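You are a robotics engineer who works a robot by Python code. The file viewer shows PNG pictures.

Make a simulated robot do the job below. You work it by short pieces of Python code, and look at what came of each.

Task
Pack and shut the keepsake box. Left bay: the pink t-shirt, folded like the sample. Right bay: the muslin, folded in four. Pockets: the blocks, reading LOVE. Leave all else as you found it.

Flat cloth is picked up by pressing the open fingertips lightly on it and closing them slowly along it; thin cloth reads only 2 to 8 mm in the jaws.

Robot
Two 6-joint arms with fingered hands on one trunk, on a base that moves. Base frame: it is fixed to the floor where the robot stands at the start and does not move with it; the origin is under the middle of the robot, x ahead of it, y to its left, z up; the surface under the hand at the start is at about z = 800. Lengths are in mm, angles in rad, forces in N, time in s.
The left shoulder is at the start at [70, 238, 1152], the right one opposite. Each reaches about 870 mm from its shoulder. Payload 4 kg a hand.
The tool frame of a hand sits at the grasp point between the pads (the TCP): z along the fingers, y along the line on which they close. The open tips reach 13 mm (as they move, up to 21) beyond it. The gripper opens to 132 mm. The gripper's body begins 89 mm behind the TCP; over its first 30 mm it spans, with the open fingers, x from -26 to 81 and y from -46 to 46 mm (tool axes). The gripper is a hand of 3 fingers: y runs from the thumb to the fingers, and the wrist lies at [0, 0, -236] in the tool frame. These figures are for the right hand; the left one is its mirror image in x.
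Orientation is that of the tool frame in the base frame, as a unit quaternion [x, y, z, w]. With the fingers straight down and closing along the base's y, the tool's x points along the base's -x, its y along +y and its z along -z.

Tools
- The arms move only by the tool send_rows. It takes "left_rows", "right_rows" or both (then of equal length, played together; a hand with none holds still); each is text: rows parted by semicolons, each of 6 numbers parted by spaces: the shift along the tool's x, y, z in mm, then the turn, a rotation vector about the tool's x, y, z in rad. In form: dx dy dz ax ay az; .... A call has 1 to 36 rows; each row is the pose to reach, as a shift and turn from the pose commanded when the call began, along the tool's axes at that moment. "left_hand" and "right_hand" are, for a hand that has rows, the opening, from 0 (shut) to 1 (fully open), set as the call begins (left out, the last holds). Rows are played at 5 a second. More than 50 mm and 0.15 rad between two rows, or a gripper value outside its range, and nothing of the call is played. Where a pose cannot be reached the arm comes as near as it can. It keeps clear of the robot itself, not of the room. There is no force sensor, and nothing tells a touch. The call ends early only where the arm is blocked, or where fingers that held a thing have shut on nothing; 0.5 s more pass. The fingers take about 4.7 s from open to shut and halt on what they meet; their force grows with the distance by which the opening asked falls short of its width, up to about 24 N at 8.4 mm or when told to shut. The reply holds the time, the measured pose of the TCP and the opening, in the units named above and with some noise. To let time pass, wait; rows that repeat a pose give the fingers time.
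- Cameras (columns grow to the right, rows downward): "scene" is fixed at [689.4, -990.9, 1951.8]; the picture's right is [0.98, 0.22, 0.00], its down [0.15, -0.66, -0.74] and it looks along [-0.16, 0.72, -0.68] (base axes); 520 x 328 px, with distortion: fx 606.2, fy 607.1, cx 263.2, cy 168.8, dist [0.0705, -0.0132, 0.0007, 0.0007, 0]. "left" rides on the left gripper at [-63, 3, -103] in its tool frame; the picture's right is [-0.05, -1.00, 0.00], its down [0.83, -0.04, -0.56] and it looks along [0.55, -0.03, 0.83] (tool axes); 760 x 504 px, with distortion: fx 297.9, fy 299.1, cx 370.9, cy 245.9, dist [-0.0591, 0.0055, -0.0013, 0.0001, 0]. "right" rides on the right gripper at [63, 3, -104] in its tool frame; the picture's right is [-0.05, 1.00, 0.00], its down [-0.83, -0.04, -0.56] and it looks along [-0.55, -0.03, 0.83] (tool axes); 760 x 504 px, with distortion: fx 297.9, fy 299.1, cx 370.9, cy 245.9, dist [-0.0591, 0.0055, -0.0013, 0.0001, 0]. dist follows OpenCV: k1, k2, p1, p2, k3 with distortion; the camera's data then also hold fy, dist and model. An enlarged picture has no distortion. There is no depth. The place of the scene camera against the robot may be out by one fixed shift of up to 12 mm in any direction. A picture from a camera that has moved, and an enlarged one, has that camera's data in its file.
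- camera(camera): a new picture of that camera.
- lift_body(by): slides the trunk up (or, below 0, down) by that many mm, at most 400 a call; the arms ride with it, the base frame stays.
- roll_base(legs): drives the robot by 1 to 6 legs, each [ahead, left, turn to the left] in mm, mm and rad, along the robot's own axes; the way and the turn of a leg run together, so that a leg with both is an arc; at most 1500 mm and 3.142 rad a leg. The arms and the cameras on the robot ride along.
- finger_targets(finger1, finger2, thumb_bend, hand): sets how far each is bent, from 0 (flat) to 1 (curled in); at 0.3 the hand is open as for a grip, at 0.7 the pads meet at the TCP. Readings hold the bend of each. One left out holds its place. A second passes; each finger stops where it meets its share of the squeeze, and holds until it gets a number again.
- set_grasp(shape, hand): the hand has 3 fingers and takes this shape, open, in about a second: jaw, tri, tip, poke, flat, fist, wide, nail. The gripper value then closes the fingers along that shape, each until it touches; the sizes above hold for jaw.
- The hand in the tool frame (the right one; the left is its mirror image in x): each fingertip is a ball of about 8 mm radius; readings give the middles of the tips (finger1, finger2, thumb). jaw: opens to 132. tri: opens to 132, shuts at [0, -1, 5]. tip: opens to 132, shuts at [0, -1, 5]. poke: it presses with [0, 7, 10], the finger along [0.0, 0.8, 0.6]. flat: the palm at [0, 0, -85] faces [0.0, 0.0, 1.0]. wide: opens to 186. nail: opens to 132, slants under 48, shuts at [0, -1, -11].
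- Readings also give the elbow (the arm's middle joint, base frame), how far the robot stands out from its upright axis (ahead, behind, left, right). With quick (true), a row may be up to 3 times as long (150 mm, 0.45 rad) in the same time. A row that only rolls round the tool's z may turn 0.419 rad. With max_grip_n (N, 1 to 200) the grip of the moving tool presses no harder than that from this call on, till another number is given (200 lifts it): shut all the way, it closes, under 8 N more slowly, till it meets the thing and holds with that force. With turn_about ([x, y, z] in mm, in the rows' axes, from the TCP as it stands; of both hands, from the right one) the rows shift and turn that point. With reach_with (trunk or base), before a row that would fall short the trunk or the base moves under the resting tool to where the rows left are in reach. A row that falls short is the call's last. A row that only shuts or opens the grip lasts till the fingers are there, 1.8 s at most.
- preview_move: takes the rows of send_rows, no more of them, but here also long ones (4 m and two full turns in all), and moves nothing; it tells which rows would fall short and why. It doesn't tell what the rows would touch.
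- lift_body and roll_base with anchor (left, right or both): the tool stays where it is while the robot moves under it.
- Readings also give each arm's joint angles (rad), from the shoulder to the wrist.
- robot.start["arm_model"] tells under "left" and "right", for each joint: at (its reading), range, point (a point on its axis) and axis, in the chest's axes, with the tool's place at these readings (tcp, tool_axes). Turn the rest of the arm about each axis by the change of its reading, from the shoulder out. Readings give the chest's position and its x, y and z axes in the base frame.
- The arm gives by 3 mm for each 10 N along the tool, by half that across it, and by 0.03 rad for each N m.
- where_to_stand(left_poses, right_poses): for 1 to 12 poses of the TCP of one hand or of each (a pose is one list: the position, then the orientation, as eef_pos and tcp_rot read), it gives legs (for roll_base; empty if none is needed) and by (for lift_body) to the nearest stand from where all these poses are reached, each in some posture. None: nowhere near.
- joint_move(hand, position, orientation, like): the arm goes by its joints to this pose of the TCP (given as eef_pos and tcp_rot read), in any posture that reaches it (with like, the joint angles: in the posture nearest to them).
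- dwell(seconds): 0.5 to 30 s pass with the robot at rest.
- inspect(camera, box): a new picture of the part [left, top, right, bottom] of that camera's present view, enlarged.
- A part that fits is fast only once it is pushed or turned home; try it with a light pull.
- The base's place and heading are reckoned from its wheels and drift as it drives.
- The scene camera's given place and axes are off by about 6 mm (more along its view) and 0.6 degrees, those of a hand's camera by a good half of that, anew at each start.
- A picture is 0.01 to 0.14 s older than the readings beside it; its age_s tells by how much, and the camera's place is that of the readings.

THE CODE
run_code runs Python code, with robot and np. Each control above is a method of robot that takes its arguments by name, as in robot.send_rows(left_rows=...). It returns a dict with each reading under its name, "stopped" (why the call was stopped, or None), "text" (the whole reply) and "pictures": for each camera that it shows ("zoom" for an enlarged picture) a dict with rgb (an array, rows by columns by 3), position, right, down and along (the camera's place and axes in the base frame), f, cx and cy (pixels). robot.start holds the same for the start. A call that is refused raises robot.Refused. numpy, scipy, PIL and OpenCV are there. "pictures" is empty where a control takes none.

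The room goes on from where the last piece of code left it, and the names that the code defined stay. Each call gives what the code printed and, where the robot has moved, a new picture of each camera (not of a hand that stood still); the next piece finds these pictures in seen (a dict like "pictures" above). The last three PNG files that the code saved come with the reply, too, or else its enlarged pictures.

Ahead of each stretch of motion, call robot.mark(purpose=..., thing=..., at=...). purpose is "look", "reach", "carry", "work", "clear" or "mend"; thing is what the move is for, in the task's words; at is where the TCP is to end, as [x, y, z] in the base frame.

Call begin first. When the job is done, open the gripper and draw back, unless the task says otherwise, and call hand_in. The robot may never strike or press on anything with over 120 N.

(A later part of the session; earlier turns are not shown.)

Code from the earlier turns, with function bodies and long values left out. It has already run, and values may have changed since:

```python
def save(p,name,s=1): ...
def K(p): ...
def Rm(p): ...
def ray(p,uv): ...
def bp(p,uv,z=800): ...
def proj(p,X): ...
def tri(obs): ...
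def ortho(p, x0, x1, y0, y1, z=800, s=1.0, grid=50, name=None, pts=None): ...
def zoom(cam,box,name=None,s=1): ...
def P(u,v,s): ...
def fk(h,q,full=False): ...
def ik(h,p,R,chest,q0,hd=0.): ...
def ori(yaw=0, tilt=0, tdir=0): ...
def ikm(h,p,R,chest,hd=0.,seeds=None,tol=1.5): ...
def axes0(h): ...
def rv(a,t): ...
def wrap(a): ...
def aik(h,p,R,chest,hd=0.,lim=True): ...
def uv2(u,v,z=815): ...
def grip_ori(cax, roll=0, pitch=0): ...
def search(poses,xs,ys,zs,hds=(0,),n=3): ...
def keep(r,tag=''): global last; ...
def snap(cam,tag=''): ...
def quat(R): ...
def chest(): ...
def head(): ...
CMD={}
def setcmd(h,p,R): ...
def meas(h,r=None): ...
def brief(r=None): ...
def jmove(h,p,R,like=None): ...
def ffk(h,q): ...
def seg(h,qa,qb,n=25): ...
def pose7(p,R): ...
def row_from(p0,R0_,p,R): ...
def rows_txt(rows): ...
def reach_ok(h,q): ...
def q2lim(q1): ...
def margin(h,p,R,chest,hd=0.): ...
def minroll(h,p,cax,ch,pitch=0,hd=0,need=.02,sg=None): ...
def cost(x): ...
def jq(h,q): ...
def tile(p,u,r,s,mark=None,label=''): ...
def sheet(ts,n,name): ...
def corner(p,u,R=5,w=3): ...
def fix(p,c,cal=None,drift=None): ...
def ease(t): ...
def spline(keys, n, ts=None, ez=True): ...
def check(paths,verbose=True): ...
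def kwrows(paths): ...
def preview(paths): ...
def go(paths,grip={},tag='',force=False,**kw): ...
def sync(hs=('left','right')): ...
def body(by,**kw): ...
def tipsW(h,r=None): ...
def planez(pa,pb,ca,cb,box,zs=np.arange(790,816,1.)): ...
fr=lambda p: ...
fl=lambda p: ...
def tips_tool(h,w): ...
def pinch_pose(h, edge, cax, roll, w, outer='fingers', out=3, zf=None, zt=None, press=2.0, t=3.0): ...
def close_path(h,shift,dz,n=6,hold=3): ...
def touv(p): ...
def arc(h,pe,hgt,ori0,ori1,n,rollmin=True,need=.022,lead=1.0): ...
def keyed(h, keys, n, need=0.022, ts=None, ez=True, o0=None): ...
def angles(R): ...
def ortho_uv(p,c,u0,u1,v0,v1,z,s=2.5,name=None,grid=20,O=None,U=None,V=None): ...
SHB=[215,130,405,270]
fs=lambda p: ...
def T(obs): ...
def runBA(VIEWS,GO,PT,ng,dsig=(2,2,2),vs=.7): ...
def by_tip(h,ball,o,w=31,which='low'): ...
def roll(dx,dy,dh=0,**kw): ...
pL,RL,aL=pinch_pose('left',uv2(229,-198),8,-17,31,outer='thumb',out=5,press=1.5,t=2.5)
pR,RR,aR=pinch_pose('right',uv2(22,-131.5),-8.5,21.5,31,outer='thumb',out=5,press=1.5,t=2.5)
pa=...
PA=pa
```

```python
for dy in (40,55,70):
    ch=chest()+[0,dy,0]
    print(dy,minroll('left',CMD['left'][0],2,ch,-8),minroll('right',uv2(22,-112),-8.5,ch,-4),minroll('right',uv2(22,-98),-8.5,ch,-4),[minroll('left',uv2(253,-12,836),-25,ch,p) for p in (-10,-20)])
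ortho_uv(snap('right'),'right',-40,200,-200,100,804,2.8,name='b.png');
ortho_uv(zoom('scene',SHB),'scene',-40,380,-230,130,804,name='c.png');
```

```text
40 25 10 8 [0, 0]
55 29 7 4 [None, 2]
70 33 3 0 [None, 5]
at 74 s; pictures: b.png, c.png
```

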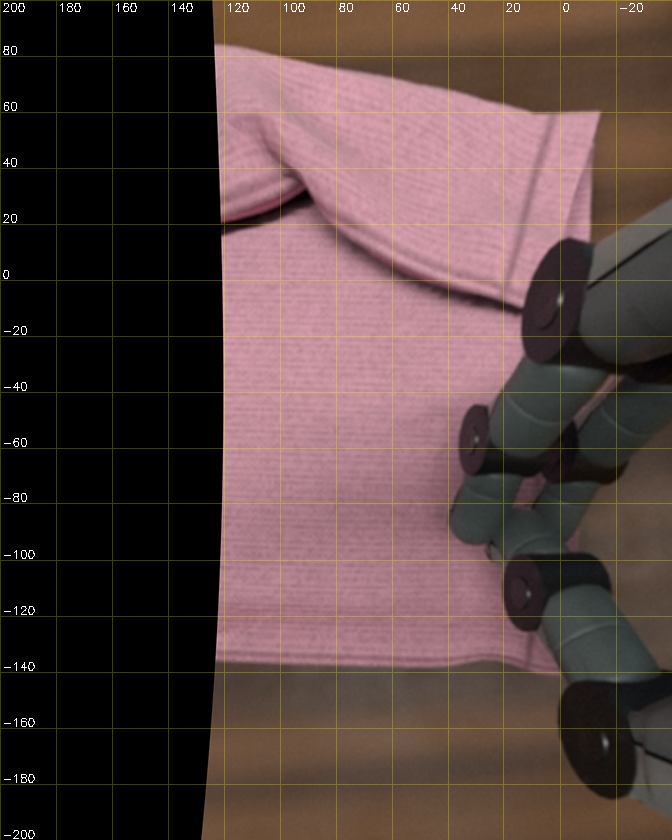

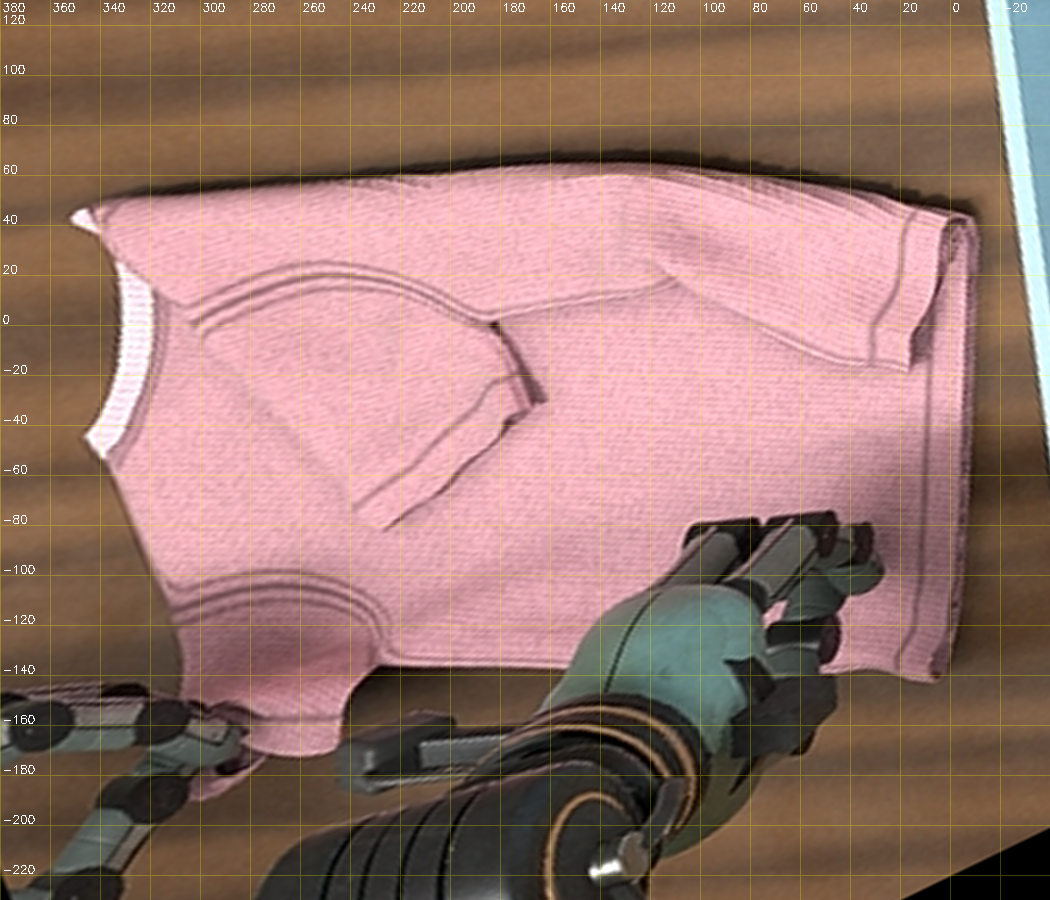

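```python
robot.mark(purpose='mend',thing='pink t-shirt',at=uv2(22,-115,816).tolist())
pa={'left':keyed('left',[(CMD['left'][0]+[0,0,-8],(2,-33,-8))],7),'right':keyed('right',[(uv2(22,-114,846),(-8.5,24,-4))],7)}
go(pa,{'right':36},tag='regrip prep')
roll(0,62,anchor='both')
ortho_uv(snap('right'),'right',-40,200,-200,100,804,2.8,name='b.png');
```

```text
left n 7 min margin 0.057 at 0 step 1.5 0.053
right n 7 min margin 0.043 at 4 step 4.8 0.013
t 76.2 stopped None base [-135.3, 120.3, 0.003] chest [-128.8, 117.8, 1341.5]
  left [402.3 242.9 853.7] w 0.0 err [ 0.16 -0.16  0.37] [1. 3. 1.] q [0.269, 0.038, 0.0, 1.433, 0.607, -1.546, 0.021] tips [[-11.0, -3.6, 3.2], [11.9, 3.2, 6.3], [0.4, -3.5, 4.7]]
  right [396.2  20.7 846.2] w 35.9 err [0.27 0.08 0.2 ] [-1. -4. -2.] q [0.257, -0.127, 0.0, 1.475, 0.276, -1.585, 0.182] tips [[12.0, 26.0, 5.9], [-12.9, 25.6, 5.5], [0.3, -26.7, 3.7]]
t 78.6 stopped None base [-130.1, 178.4, 0.003] chest [-128.7, 179.0, 1341.4]
  left [402.6 243.1 853.2] w 0.0 err [0. 0. 0.] [0. 0. 0.] q [0.271, -0.119, 0.0, 1.421, 0.452, -1.527, 0.035] tips [[-12.1, -2.5, 2.5], [12.2, 3.3, 6.3], [0.2, -2.6, 3.0]]
  right [396.1  20.9 846.2] w 35.9 err [0. 0. 0.] [0. 0. 0.] q [0.255, 0.035, 0.0, 1.487, 0.436, -1.599, 0.171] tips [[12.0, 26.0, 5.9], [-12.9, 25.6, 5.5], [0.3, -26.7, 3.7]]
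at 79 s; pictures: scene, right, left, b.png
```

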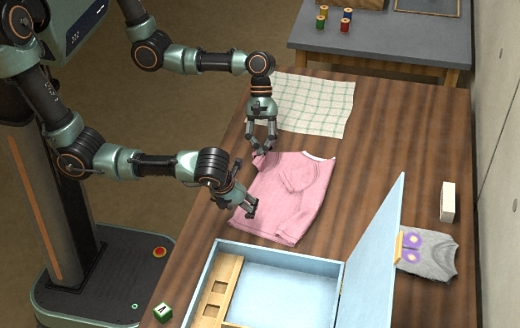

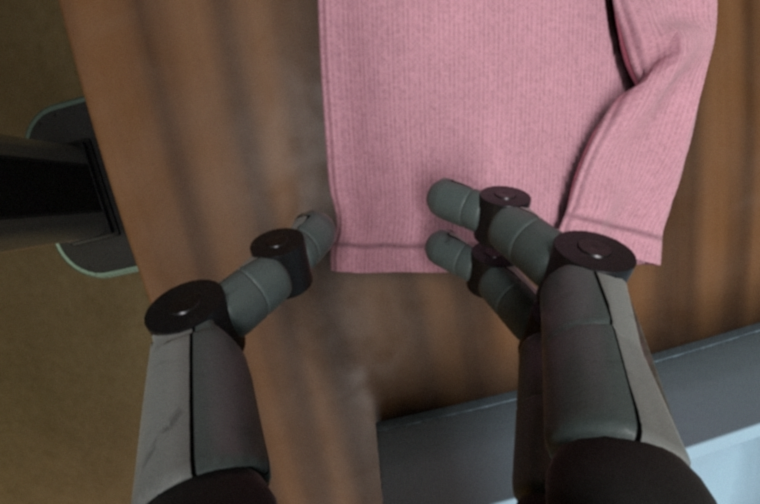

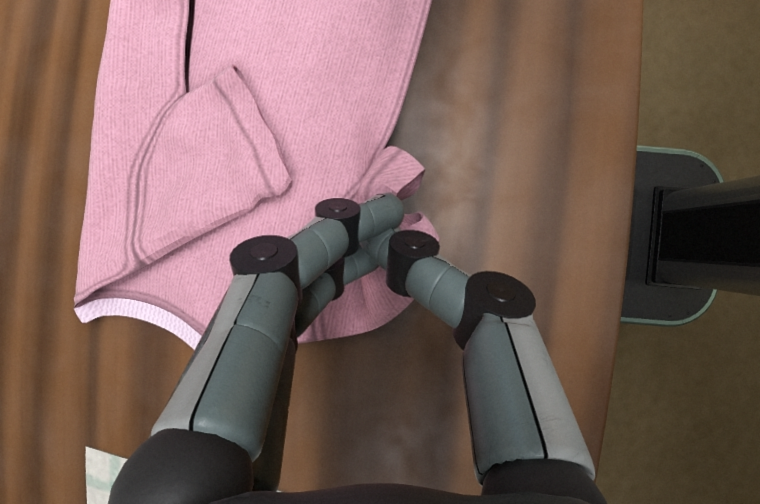

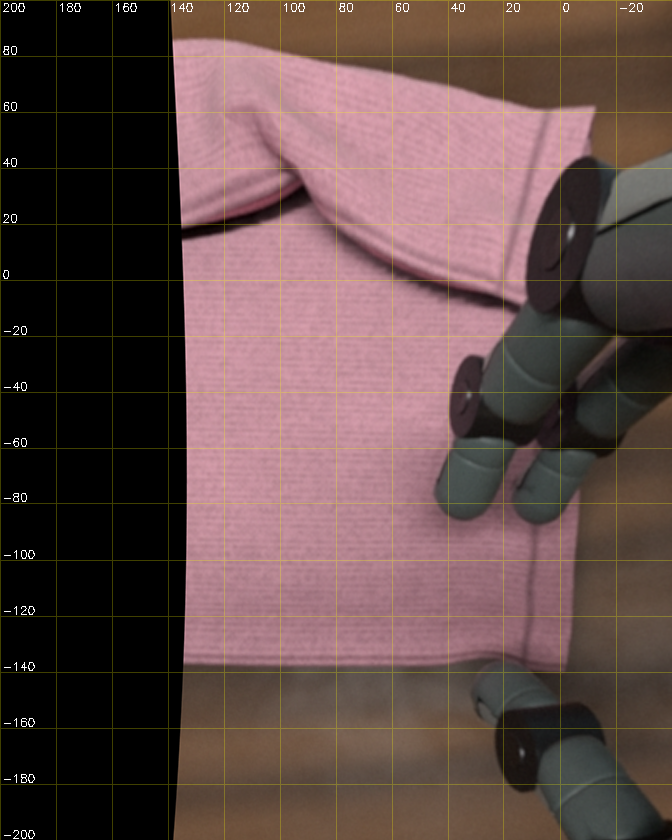

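```python
TZ=801.3
pR,RR,aR=pinch_pose('right',uv2(24,-138.5),-8.5,5.5,36,outer='thumb',out=5,press=1.5,t=3); print(pR,aR,margin('right',pR,RR,chest(),head()))
pa={'right':keyed('right',[(pR+[0,0,10],(-8.5,7,aR)),(pR,(-8.5,5.5,aR))],8,ts=[0,.7,1],need=.003)}
go(pa,tag='touch near2'); print(tipsW('right'))
```

```text
[393.7   22.57 814.38] -5.299999999999649 (0.014, array([ 0.26, -0.15,  0.  ,  1.41, -0.07, -1.57,  0.18]))
right n 8 min margin 0.014 at 7 step 5.3 0.074
t 80.5 stopped None base [-130.0, 178.4, 0.003] chest [-129.7, 180.4, 1341.6]
  left [402.  244.1 853.4] w 0.0 err [-0.6  1.   0.2] [ 0. -1. -3.] q [0.271, -0.117, 0.0, 1.419, 0.452, -1.527, 0.035] tips [[-12.1, -2.5, 2.5], [12.2, 3.3, 6.3], [0.2, -2.6, 3.0]]
  right [393.4  23.2 817. ] w 36.3 err [-0.3   0.63  2.62] [-1.  0.  2.] q [0.265, -0.155, 0.0, 1.422, -0.073, -1.581, 0.171] tips [[12.0, 26.0, 5.9], [-12.9, 25.6, 5.5], [0.3, -26.7, 3.7]]
[[421.27  31.74 814.68]
 [417.44   7.21 812.7 ]
 [367.53  27.67 810.9 ]]
at 81 s; pictures: scene, right
```

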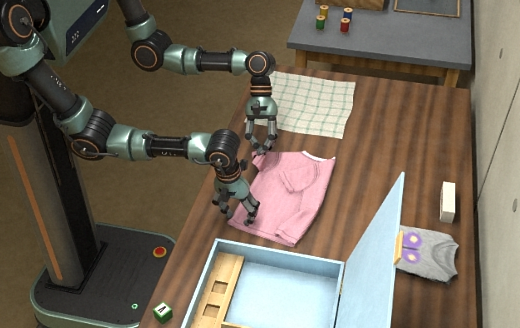

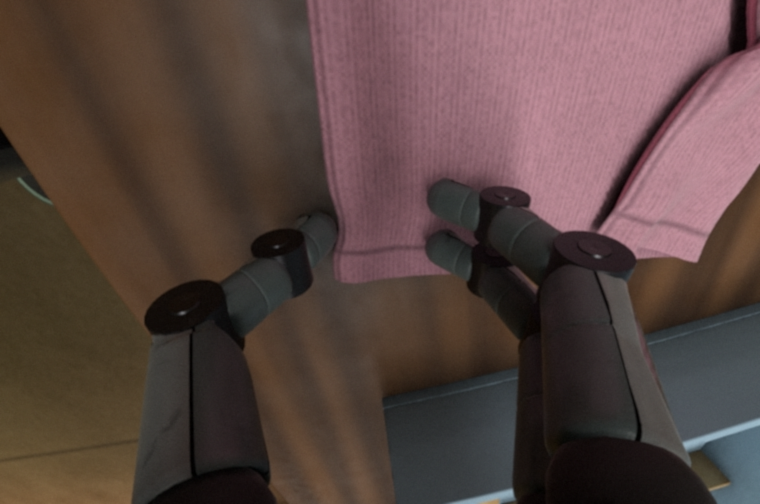

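```python
def close_path2(h,shift,dz,dpit,n=7,hold=3):
    p,R=CMD[h]; o=angles(R); y=R[:,1].copy(); y[2]=0; y/=np.linalg.norm(y); out=[]
    for i in range(n+hold):
        f=min(1,(i+1)/n); out.append((p+y*shift*f+[0,0,dz*f],grip_ori(o[0],o[1],o[2]+dpit*f*f)))
    return out
go({'right':close_path2('right',19,0,-6)},{'right':0},'close near2',force=True)
print(tipsW('right'),touv(CMD['right'][0]))
zoom('right',[290,130,470,300],'b.png');zoom('scene',[210,180,290,240],'c.png',2);
```

```text
right n 10 min margin 0.012 at 6 step 2.7 0.028
t 82.7 stopped None base [-130.0, 178.3, 0.003] chest [-129.3, 180.3, 1341.4]
  left [402.7 244.2 853.4] w 0.0 err [0.1 1.1 0.2] [ 0. -1. -3.] q [0.272, -0.117, 0.0, 1.417, 0.452, -1.525, 0.035] tips [[-12.1, -2.5, 2.5], [12.2, 3.3, 6.3], [0.2, -2.6, 3.0]]
  right [412.9  20.9 817.3] w 0.0 err [0.41 1.14 2.92] [ 1. -1. -1.] q [0.25, -0.159, 0.0, 1.435, -0.093, -1.473, 0.161] tips [[11.8, 2.5, 4.7], [-12.1, 4.1, 5.8], [-0.1, -9.1, 4.4]]
[[417.82  32.5  814.33]
 [416.52   8.75 811.29]
 [404.98  22.42 811.21]] [ 23.59 -97.49]
at 83 s; pictures: scene, right, b.png, c.png
```

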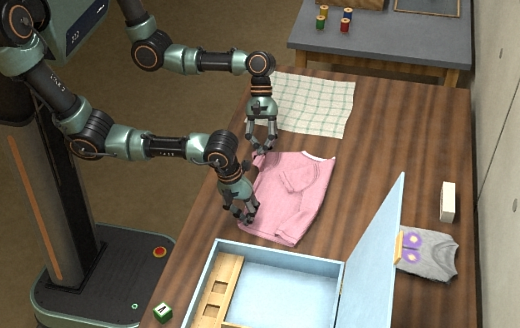

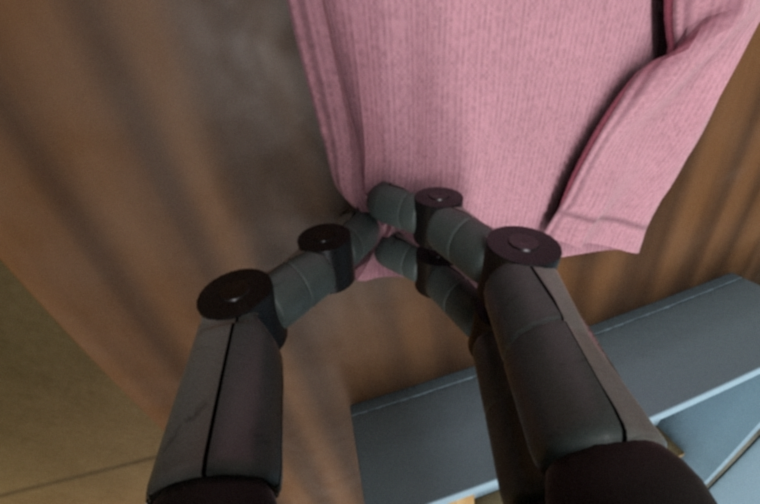

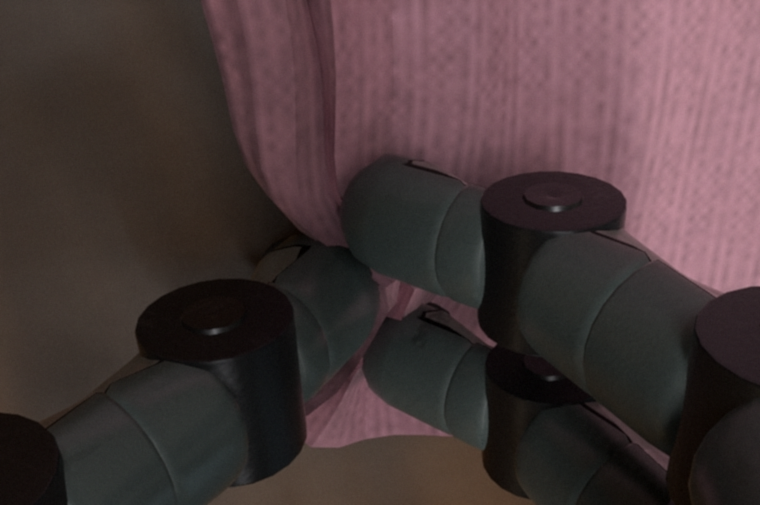

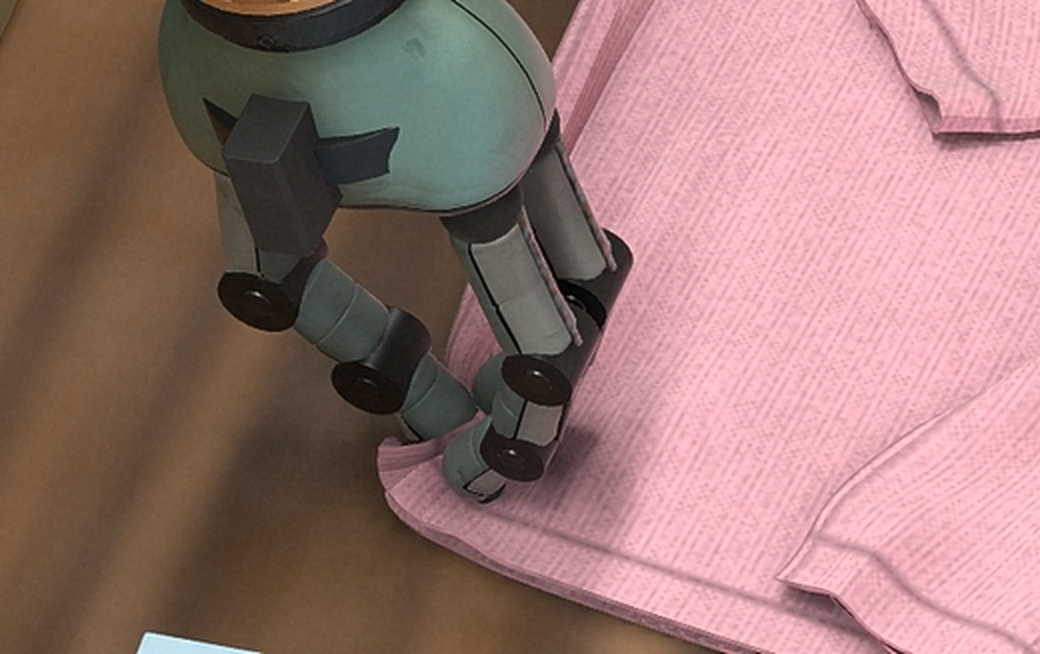

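```python
pa={'left':keyed('left',[(uv2(246,-118,876),(-5,-30,-8)),(uv2(249,-88,888),(-14,-24,-10)),(uv2(251,-52,872),(-22,-17,-14)),(uv2(253,-24,838),(-28,-12,-17))],17,ts=[0,.24,.48,.74,1]),
    'right':keyed('right',[(uv2(24,-92,836),(-8.5,6,-4)),(uv2(24,-81,845),(-8.5,6,3)),(uv2(25,-68,842),(-8.5,6,9)),(uv2(25,-55,834),(-8.5,6,14))],17,ts=[0,.24,.48,.74,1])}
robot.mark(purpose='work',thing='pink t-shirt',at=pa['left'][-1][0].tolist())
go(pa,tag='fold2')
zoom('scene',[225,195,295,245],'a.png',2);
ortho_uv(zoom('scene',SHB),'scene',-40,380,-150,110,807,name='b.png');
ortho_uv(snap('left'),'left',-40,380,-150,110,807,name='c.png');
```

```text
right extra roll [1. 1. 1. 0. 0. 0. 0. 0. 0. 0. 0. 0. 0. 0. 0. 0. 0.]
left n 17 min margin 0.049 at 0 step 12.2 0.061
right n 17 min margin 0.026 at 0 step 5.1 0.039
t 87.3 stopped None base [-130.0, 178.3, 0.003] chest [-127.3, 179.7, 1341.4]
  left [518.7 236.2 838.7] w 0.0 err [-0.28  0.36  0.7 ] [ 4. -2.  2.] q [0.733, -0.187, 0.0, 0.712, 0.168, -1.255, -0.443] tips [[-12.1, -2.5, 2.5], [11.9, 2.5, 4.9], [0.2, -2.6, 3.0]]
  right [454.3  15.7 833.5] w 0.0 err [-0.43  0.8  -0.5 ] [ 1.  1. -3.] q [0.867, -0.066, 0.0, 0.497, 0.11, -1.581, 0.208] tips [[11.8, 2.5, 4.7], [-12.1, 4.1, 5.8], [-0.1, -9.1, 4.4]]
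at 90 s; pictures: scene, right, left, a.png, b.png, c.png
```

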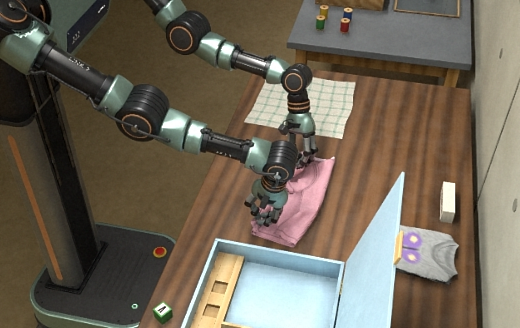

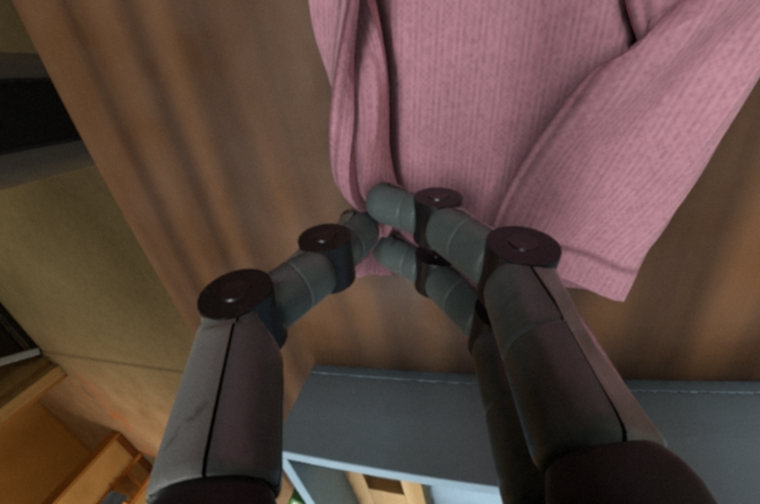

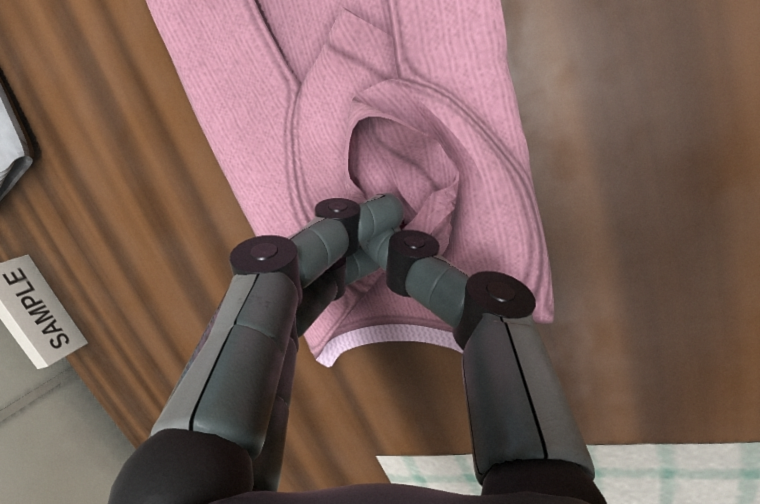

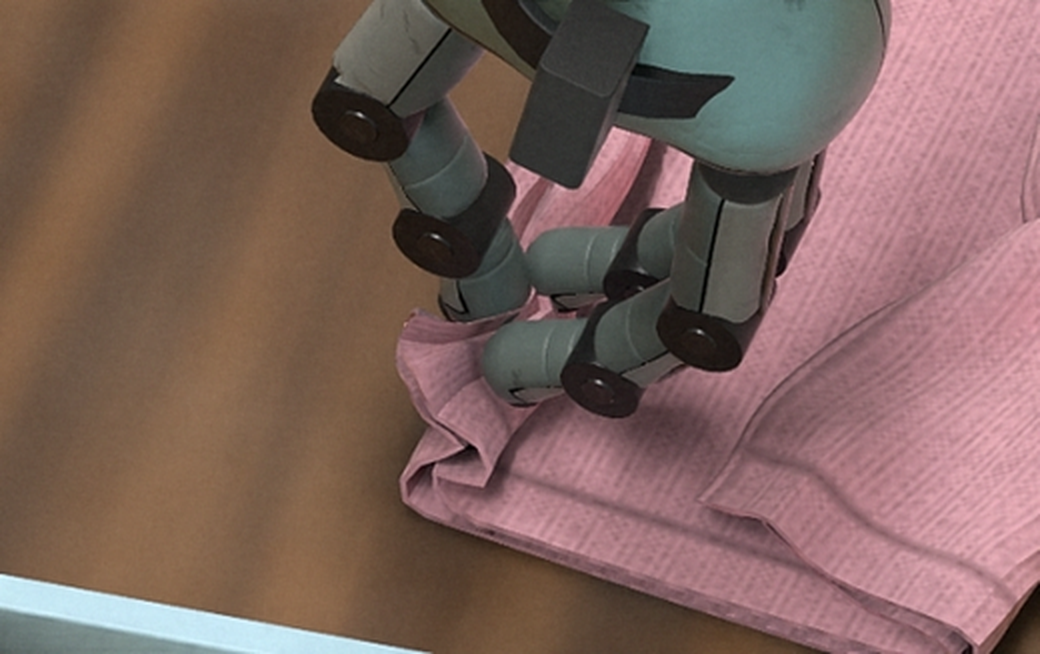

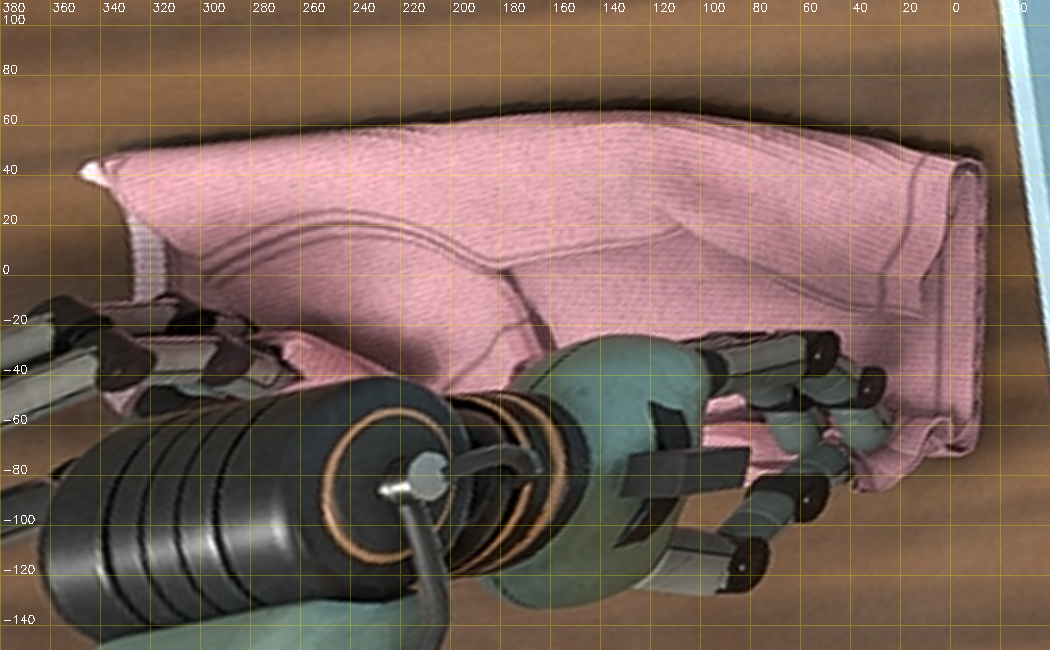

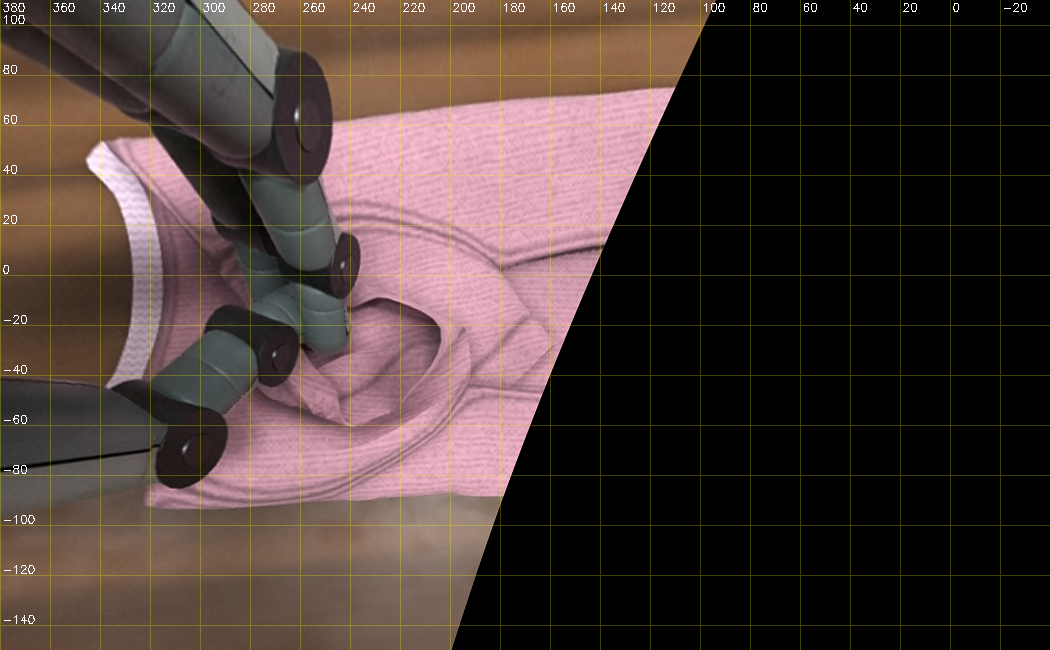

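```python
pa={'left':keyed('left',[(uv2(252,-2,836),(-28,-12,-22))],5),
    'right':keyed('right',[(uv2(25,-43,834),(-8.5,6,8))],5)}
go(pa,tag='fold2 adj')
ortho_uv(snap('left'),'left',-40,380,-150,110,807,name='a.png');
```

```text
left n 5 min margin 0.061 at 4 step 5.9 0.023
right n 5 min margin 0.049 at 0 step 3.2 0.028
t 97.2 stopped None base [-130.0, 178.3, 0.003] chest [-127.2, 179.9, 1341.4]
  left [540.8 231.9 836.1] w 0.0 err [0.2  0.29 0.1 ] [ 2. -1.  4.] q [0.782, -0.171, 0.0, 0.6, 0.237, -1.119, -0.499] tips [[-12.1, -2.5, 2.5], [11.9, 2.5, 4.9], [0.2, -2.6, 3.0]]
  right [466.3  13.6 834.4] w 0.0 err [-0.3   0.47  0.4 ] [ 3.  0. -1.] q [0.764, -0.072, 0.0, 0.702, 0.08, -1.58, 0.206] tips [[11.8, 2.5, 4.7], [-12.1, 4.1, 5.8], [-0.1, -9.1, 4.4]]
at 98 s; pictures: scene, right, left, a.png
```

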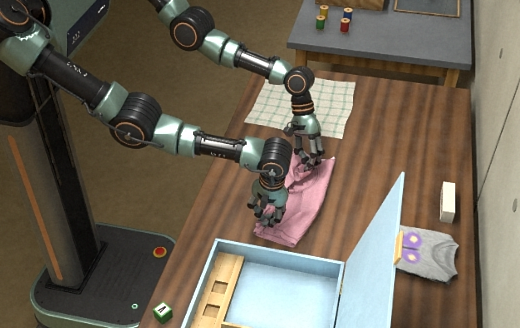

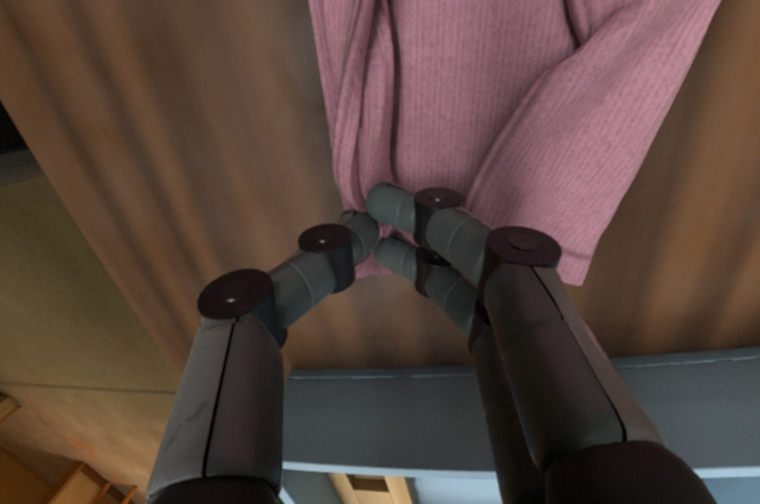

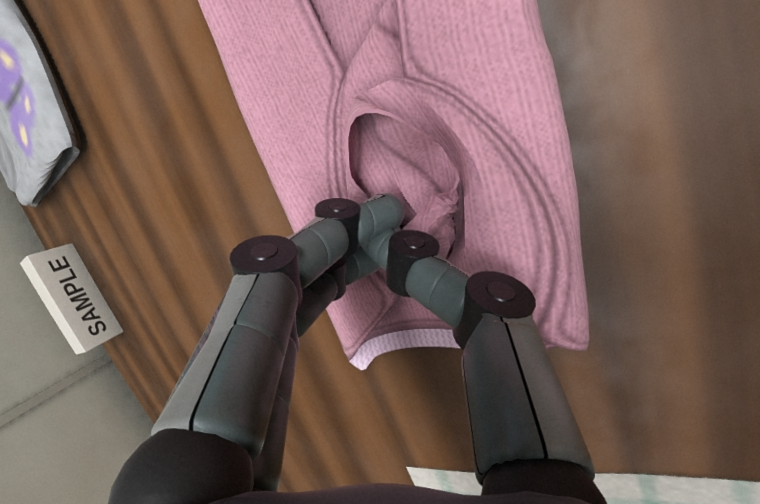

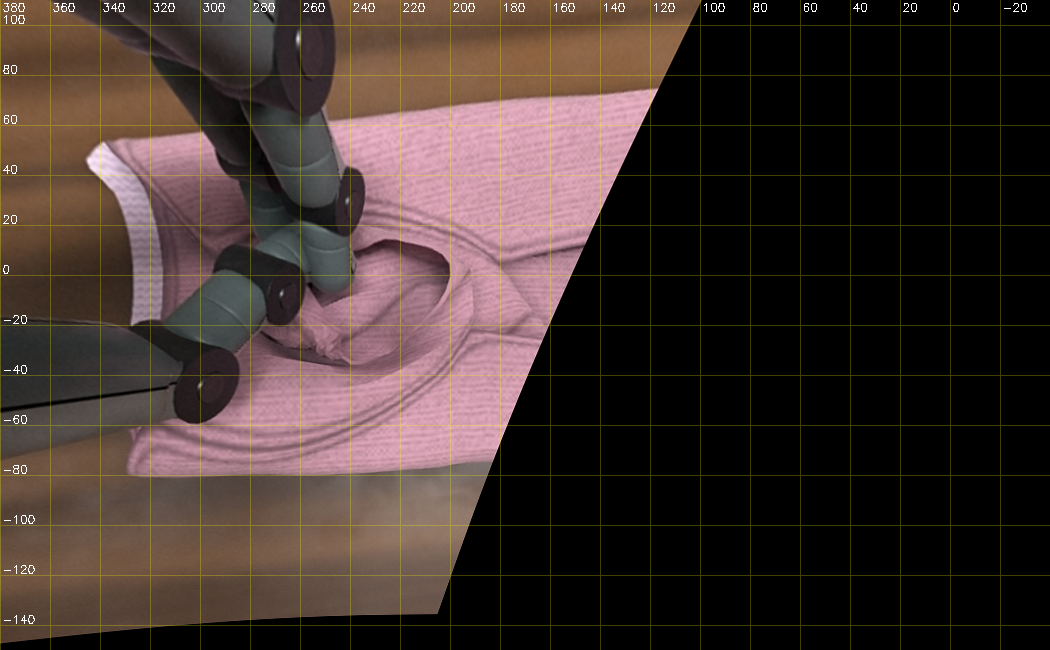

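```python
pa={'left':keyed('left',[(uv2(252,0,842),(-28,-14,-20)),(uv2(255,-15,882),(-22,-24,-14))],12,ts=[0,.42,1],ez=False),
    'right':keyed('right',[(uv2(25,-42,839),(-8.5,8,5)),(uv2(22,-48,880),(-8.5,24,-10))],12,ts=[0,.42,1],ez=False)}
robot.mark(purpose='clear',thing='pink t-shirt',at=pa['left'][-1][0].tolist())
go(pa,{'left':28,'right':28},tag='fold2 rel')
G1=zoom('scene',[235,195,305,245],'a.png',2);G2=zoom('scene',[265,140,345,200],'b.png',2);
ortho_uv(snap('left'),'left',-40,380,-150,110,815,name='c.png');
```

```text
left n 12 min margin -0.007 at 6 step 8.9 0.041
right n 12 min margin 0.101 at 0 step 8.6 0.078
t 102.4 stopped None base [-130.0, 178.4, 0.003] chest [-127.1, 179.9, 1341.4]
  left [528.6 236.7 881.8] w 29.6 err [ 0.42  0.21 -0.2 ] [-5. -0. -4.] q [0.902, -0.117, 0.0, 0.52, 0.414, -1.342, -0.431] tips [[-11.8, 22.4, 4.7], [12.8, 21.4, 4.9], [0.6, -22.8, 4.3]]
  right [460.7  10.8 880.1] w 27.7 err [-0.51 -0.1   0.1 ] [-4.  4. -3.] q [0.405, 0.049, 0.0, 1.375, 0.433, -1.55, 0.14] tips [[13.0, 21.7, 4.7], [-11.4, 22.1, 5.3], [0.3, -22.7, 3.5]]
at 102 s; pictures: scene, right, left, a.png, b.png, c.png
```

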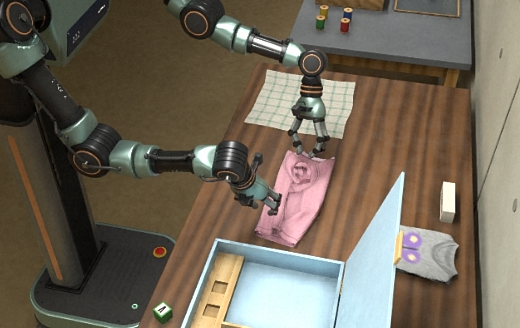

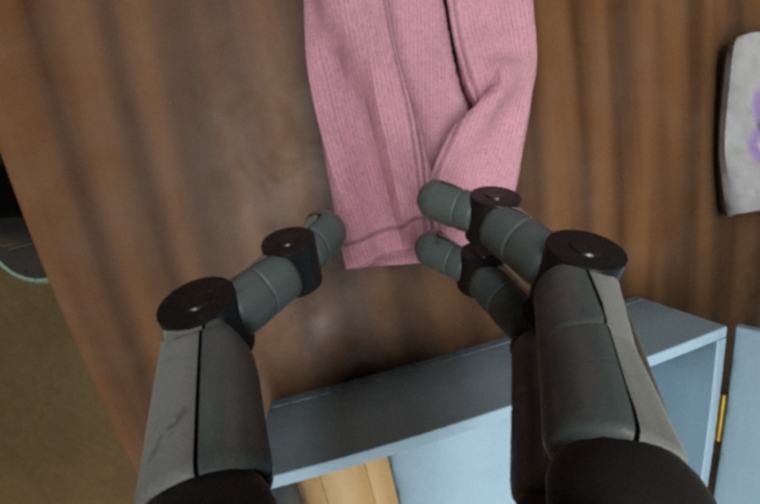

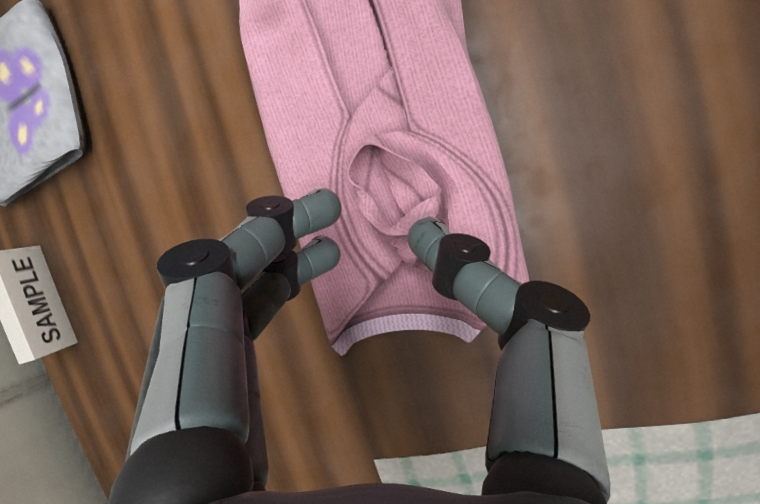

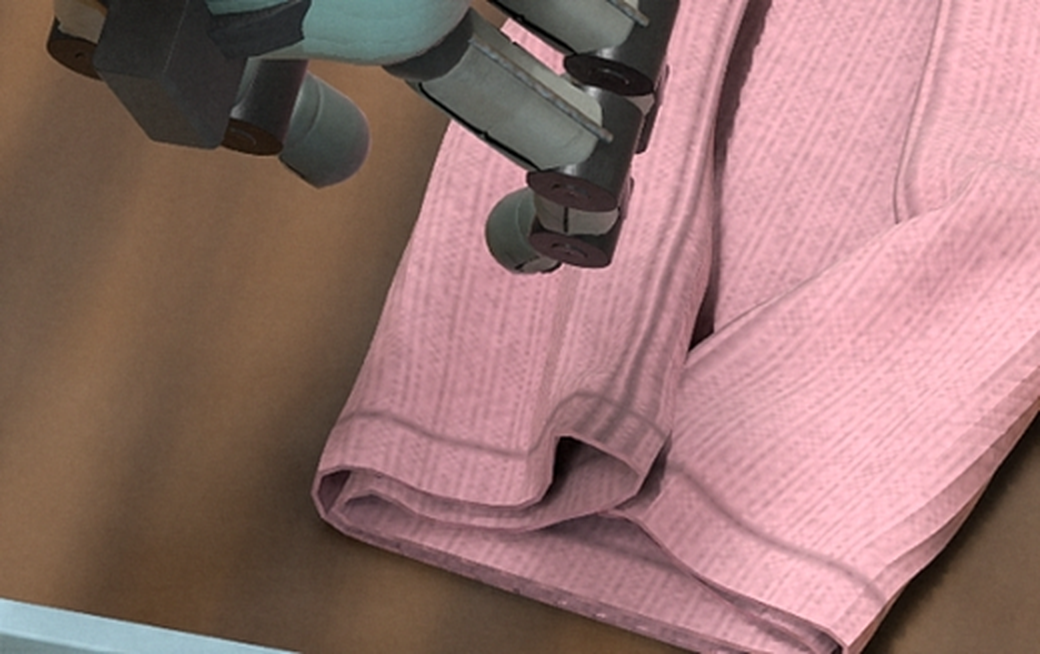

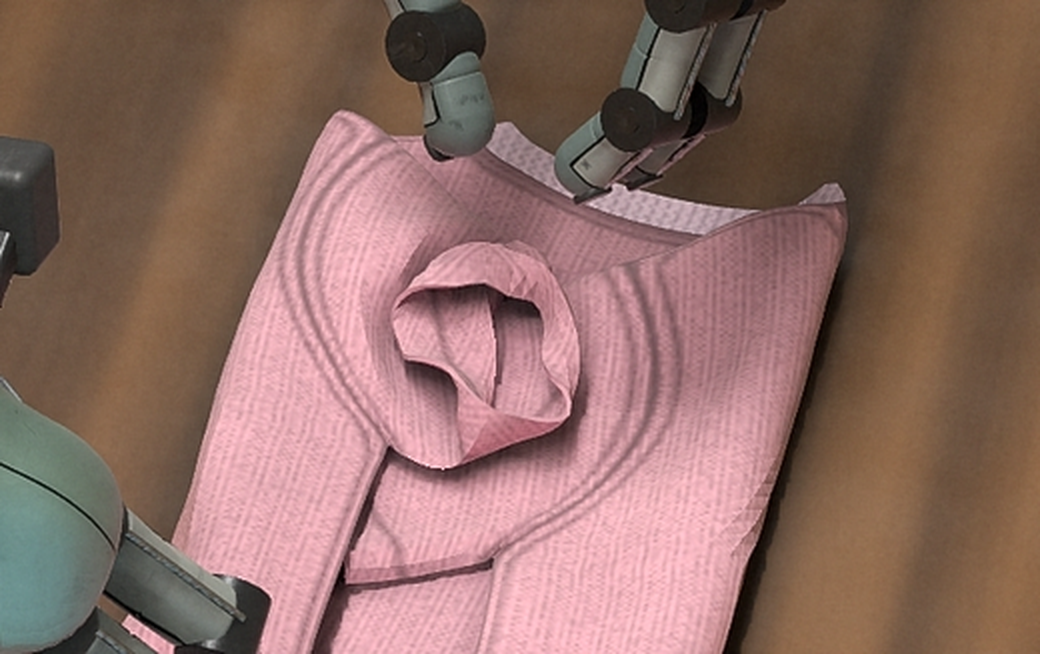

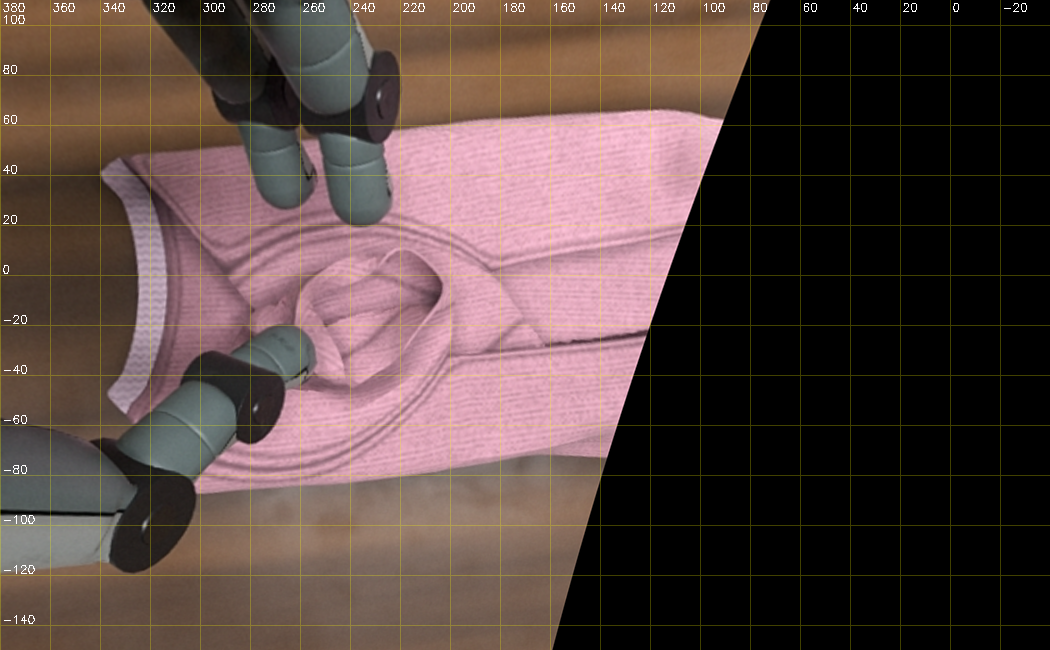

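```python
G3=zoom('left',[300,80,540,300],'a.png',1.4)
print(G3['rgb'].shape)
```

```text
(505, 760, 3)
at 102 s; pictures: a.png
```

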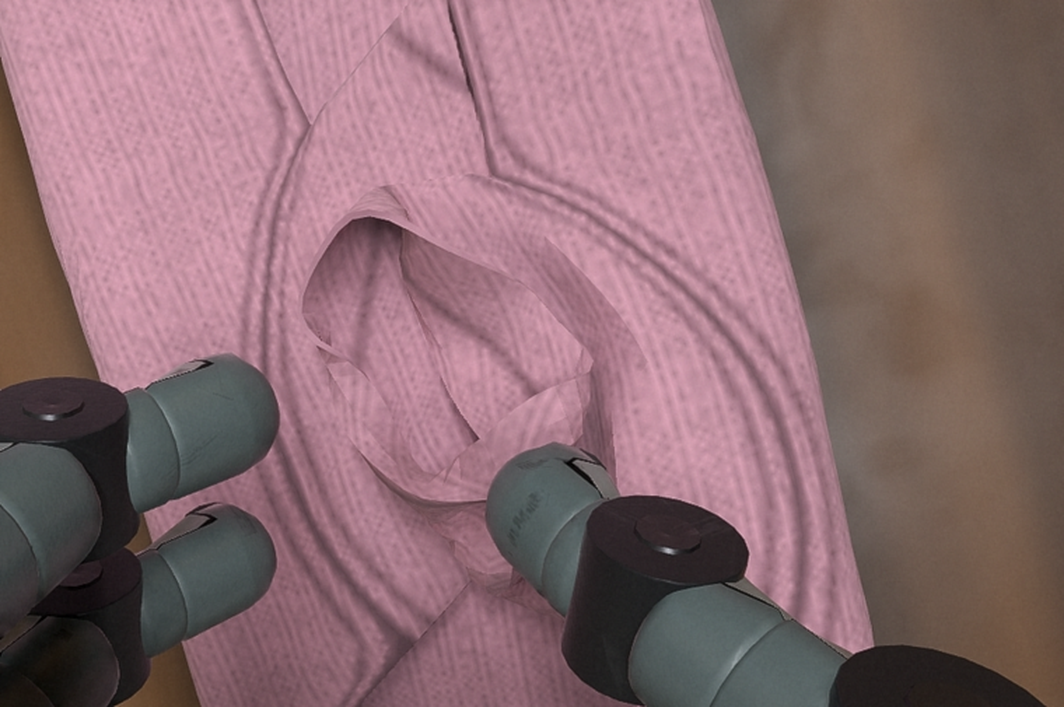

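```python
for n,a,b in (('pitN',(388,442),(490,172)),('pitF',(495,557),(309,125)),('ringN',(396,303),(590,362)),('cross',(571,283),(470,582)),('shF',(620,265),(400,655))):
    print(n,T([(fs(G2),P(*a,2)),(fl(G3),P(*b,1.4))]))
kl=[by_tip('left',uv2(258,-74,850),(-22,-14,-22),29,'thumb'),by_tip('left',uv2(254,-62,831),(-22,-12,-22),29,'thumb'),by_tip('left',uv2(243,-15,829),(-22,-12,-22),29,'thumb'),by_tip('left',uv2(230,40,828),(-22,-12,-24),29,'thumb')]
for dz in (0,-40,-70,-100):
    print(dz,[margin('left',p,grip_ori(*o),chest()+[0,0,dz],head())[0] for p,o in kl],margin('right',*CMD['right'],chest()+[0,0,dz],head())[0])
```

```text
pitN (array([201.1, -32. , 816.5]), array([0., 0.]))
pitF (array([181.2,   3.2, 807.2]), array([0.1, 0.1]))
ringN (array([239.9, -44.2, 826.4]), array([0.3, 0.3]))
cross (array([280.8, -11.7, 809.1]), array([1.9, 1.9]))
shF (array([291.5,   1.9, 812.4]), array([2.1, 2.1]))
0 [0.022, 0.019, 0.071, -1] 0.252
-40 [0.009, 0.002, 0.061, -1] 0.261
-70 [0.003, -0.007, 0.048, -1] 0.269
-100 [-0.0, -0.013, 0.04, 0.024] 0.21
at 102 s; pictures: none, as the robot has not moved
```

```python
kl=[by_tip('left',uv2(257,-74,846),(-12,-16,-20),29,'thumb'),by_tip('left',uv2(253,-62,827),(-10,-16,-21),29,'thumb'),by_tip('left',uv2(243,-15,825),(-8,-13,-24),29,'thumb'),by_tip('left',uv2(232,36,823),(-6,-10,-28),29,'thumb')]
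for dz in (0,-30,-60):
    print(dz,[margin('left',p,grip_ori(*o),chest()+[0,0,dz],head()) [0] for p,o in kl])
```

```text
0 [0.014, 0.019, 0.03, -1]
-30 [0.003, 0.005, 0.011, 0.035]
-60 [-0.005, -0.005, -0.003, 0.023]
at 102 s; pictures: none, as the robot has not moved
```

```python
robot.mark(purpose='work',thing='pink t-shirt',at=kl[-1][0].tolist())
body(-28)
kl=[by_tip('left',uv2(257,-70,838),(-12,-18,-20),29,'thumb'),by_tip('left',uv2(253,-61,827),(-10,-18,-21),29,'thumb'),by_tip('left',uv2(243,-15,825),(-8,-15,-24),29,'thumb'),by_tip('left',uv2(232,36,823),(-6,-11,-28),29,'thumb')]
print(tipsW('left'))
pa={'left':keyed('left',kl,18,ts=[0,.25,.38,.68,1],need=.012)}
go(pa,tag='brush2')
G2=zoom('scene',[265,140,345,200],'b.png',2);
ortho_uv(snap('left'),'left',-40,380,-150,110,815,name='c.png');
```

```text
t 103.4 stopped None base [-130.0, 178.3, 0.003] chest [-128.0, 179.8, 1313.7]
  left [527.8 236.8 854.9] w 29.6 err [0. 0. 0.] [0. 0. 0.] q [0.901, -0.117, 0.0, 0.527, 0.414, -1.346, -0.431] tips [[-11.8, 22.4, 4.7], [12.8, 21.4, 4.9], [0.6, -22.8, 4.3]]
  right [459.8  11.  853.6] w 27.7 err [0. 0. 0.] [0. 0. 0.] q [0.403, 0.049, 0.0, 1.379, 0.433, -1.553, 0.141] tips [[13.0, 21.7, 4.7], [-11.4, 22.1, 5.3], [0.3, -22.7, 3.5]]
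[[542.99 216.9  860.91]
 [552.87 237.02 850.73]
 [507.82 243.64 845.27]]
left n 18 min margin 0.023 at 17 step 12.6 0.054
t 107.6 stopped None base [-130.0, 178.3, 0.003] chest [-127.7, 179.4, 1313.6]
  left [594.6 204.8 837.4] w 29.6 err [ 0.09 -0.19 -0.42] [4. 2. 3.] q [0.869, -0.26, 0.0, 0.48, -0.005, -0.867, 0.01] tips [[-11.8, 22.4, 4.7], [12.8, 21.4, 4.9], [0.6, -22.8, 4.3]]
  right [460.2  10.8 852.8] w 27.7 err [ 0.4 -0.2 -0.8] [1. 1. 0.] q [0.405, 0.049, 0.0, 1.377, 0.433, -1.552, 0.141] tips [[13.0, 21.7, 4.7], [-11.4, 22.1, 5.3], [0.3, -22.7, 3.5]]
at 108 s; pictures: scene, right, left, b.png, c.png
```

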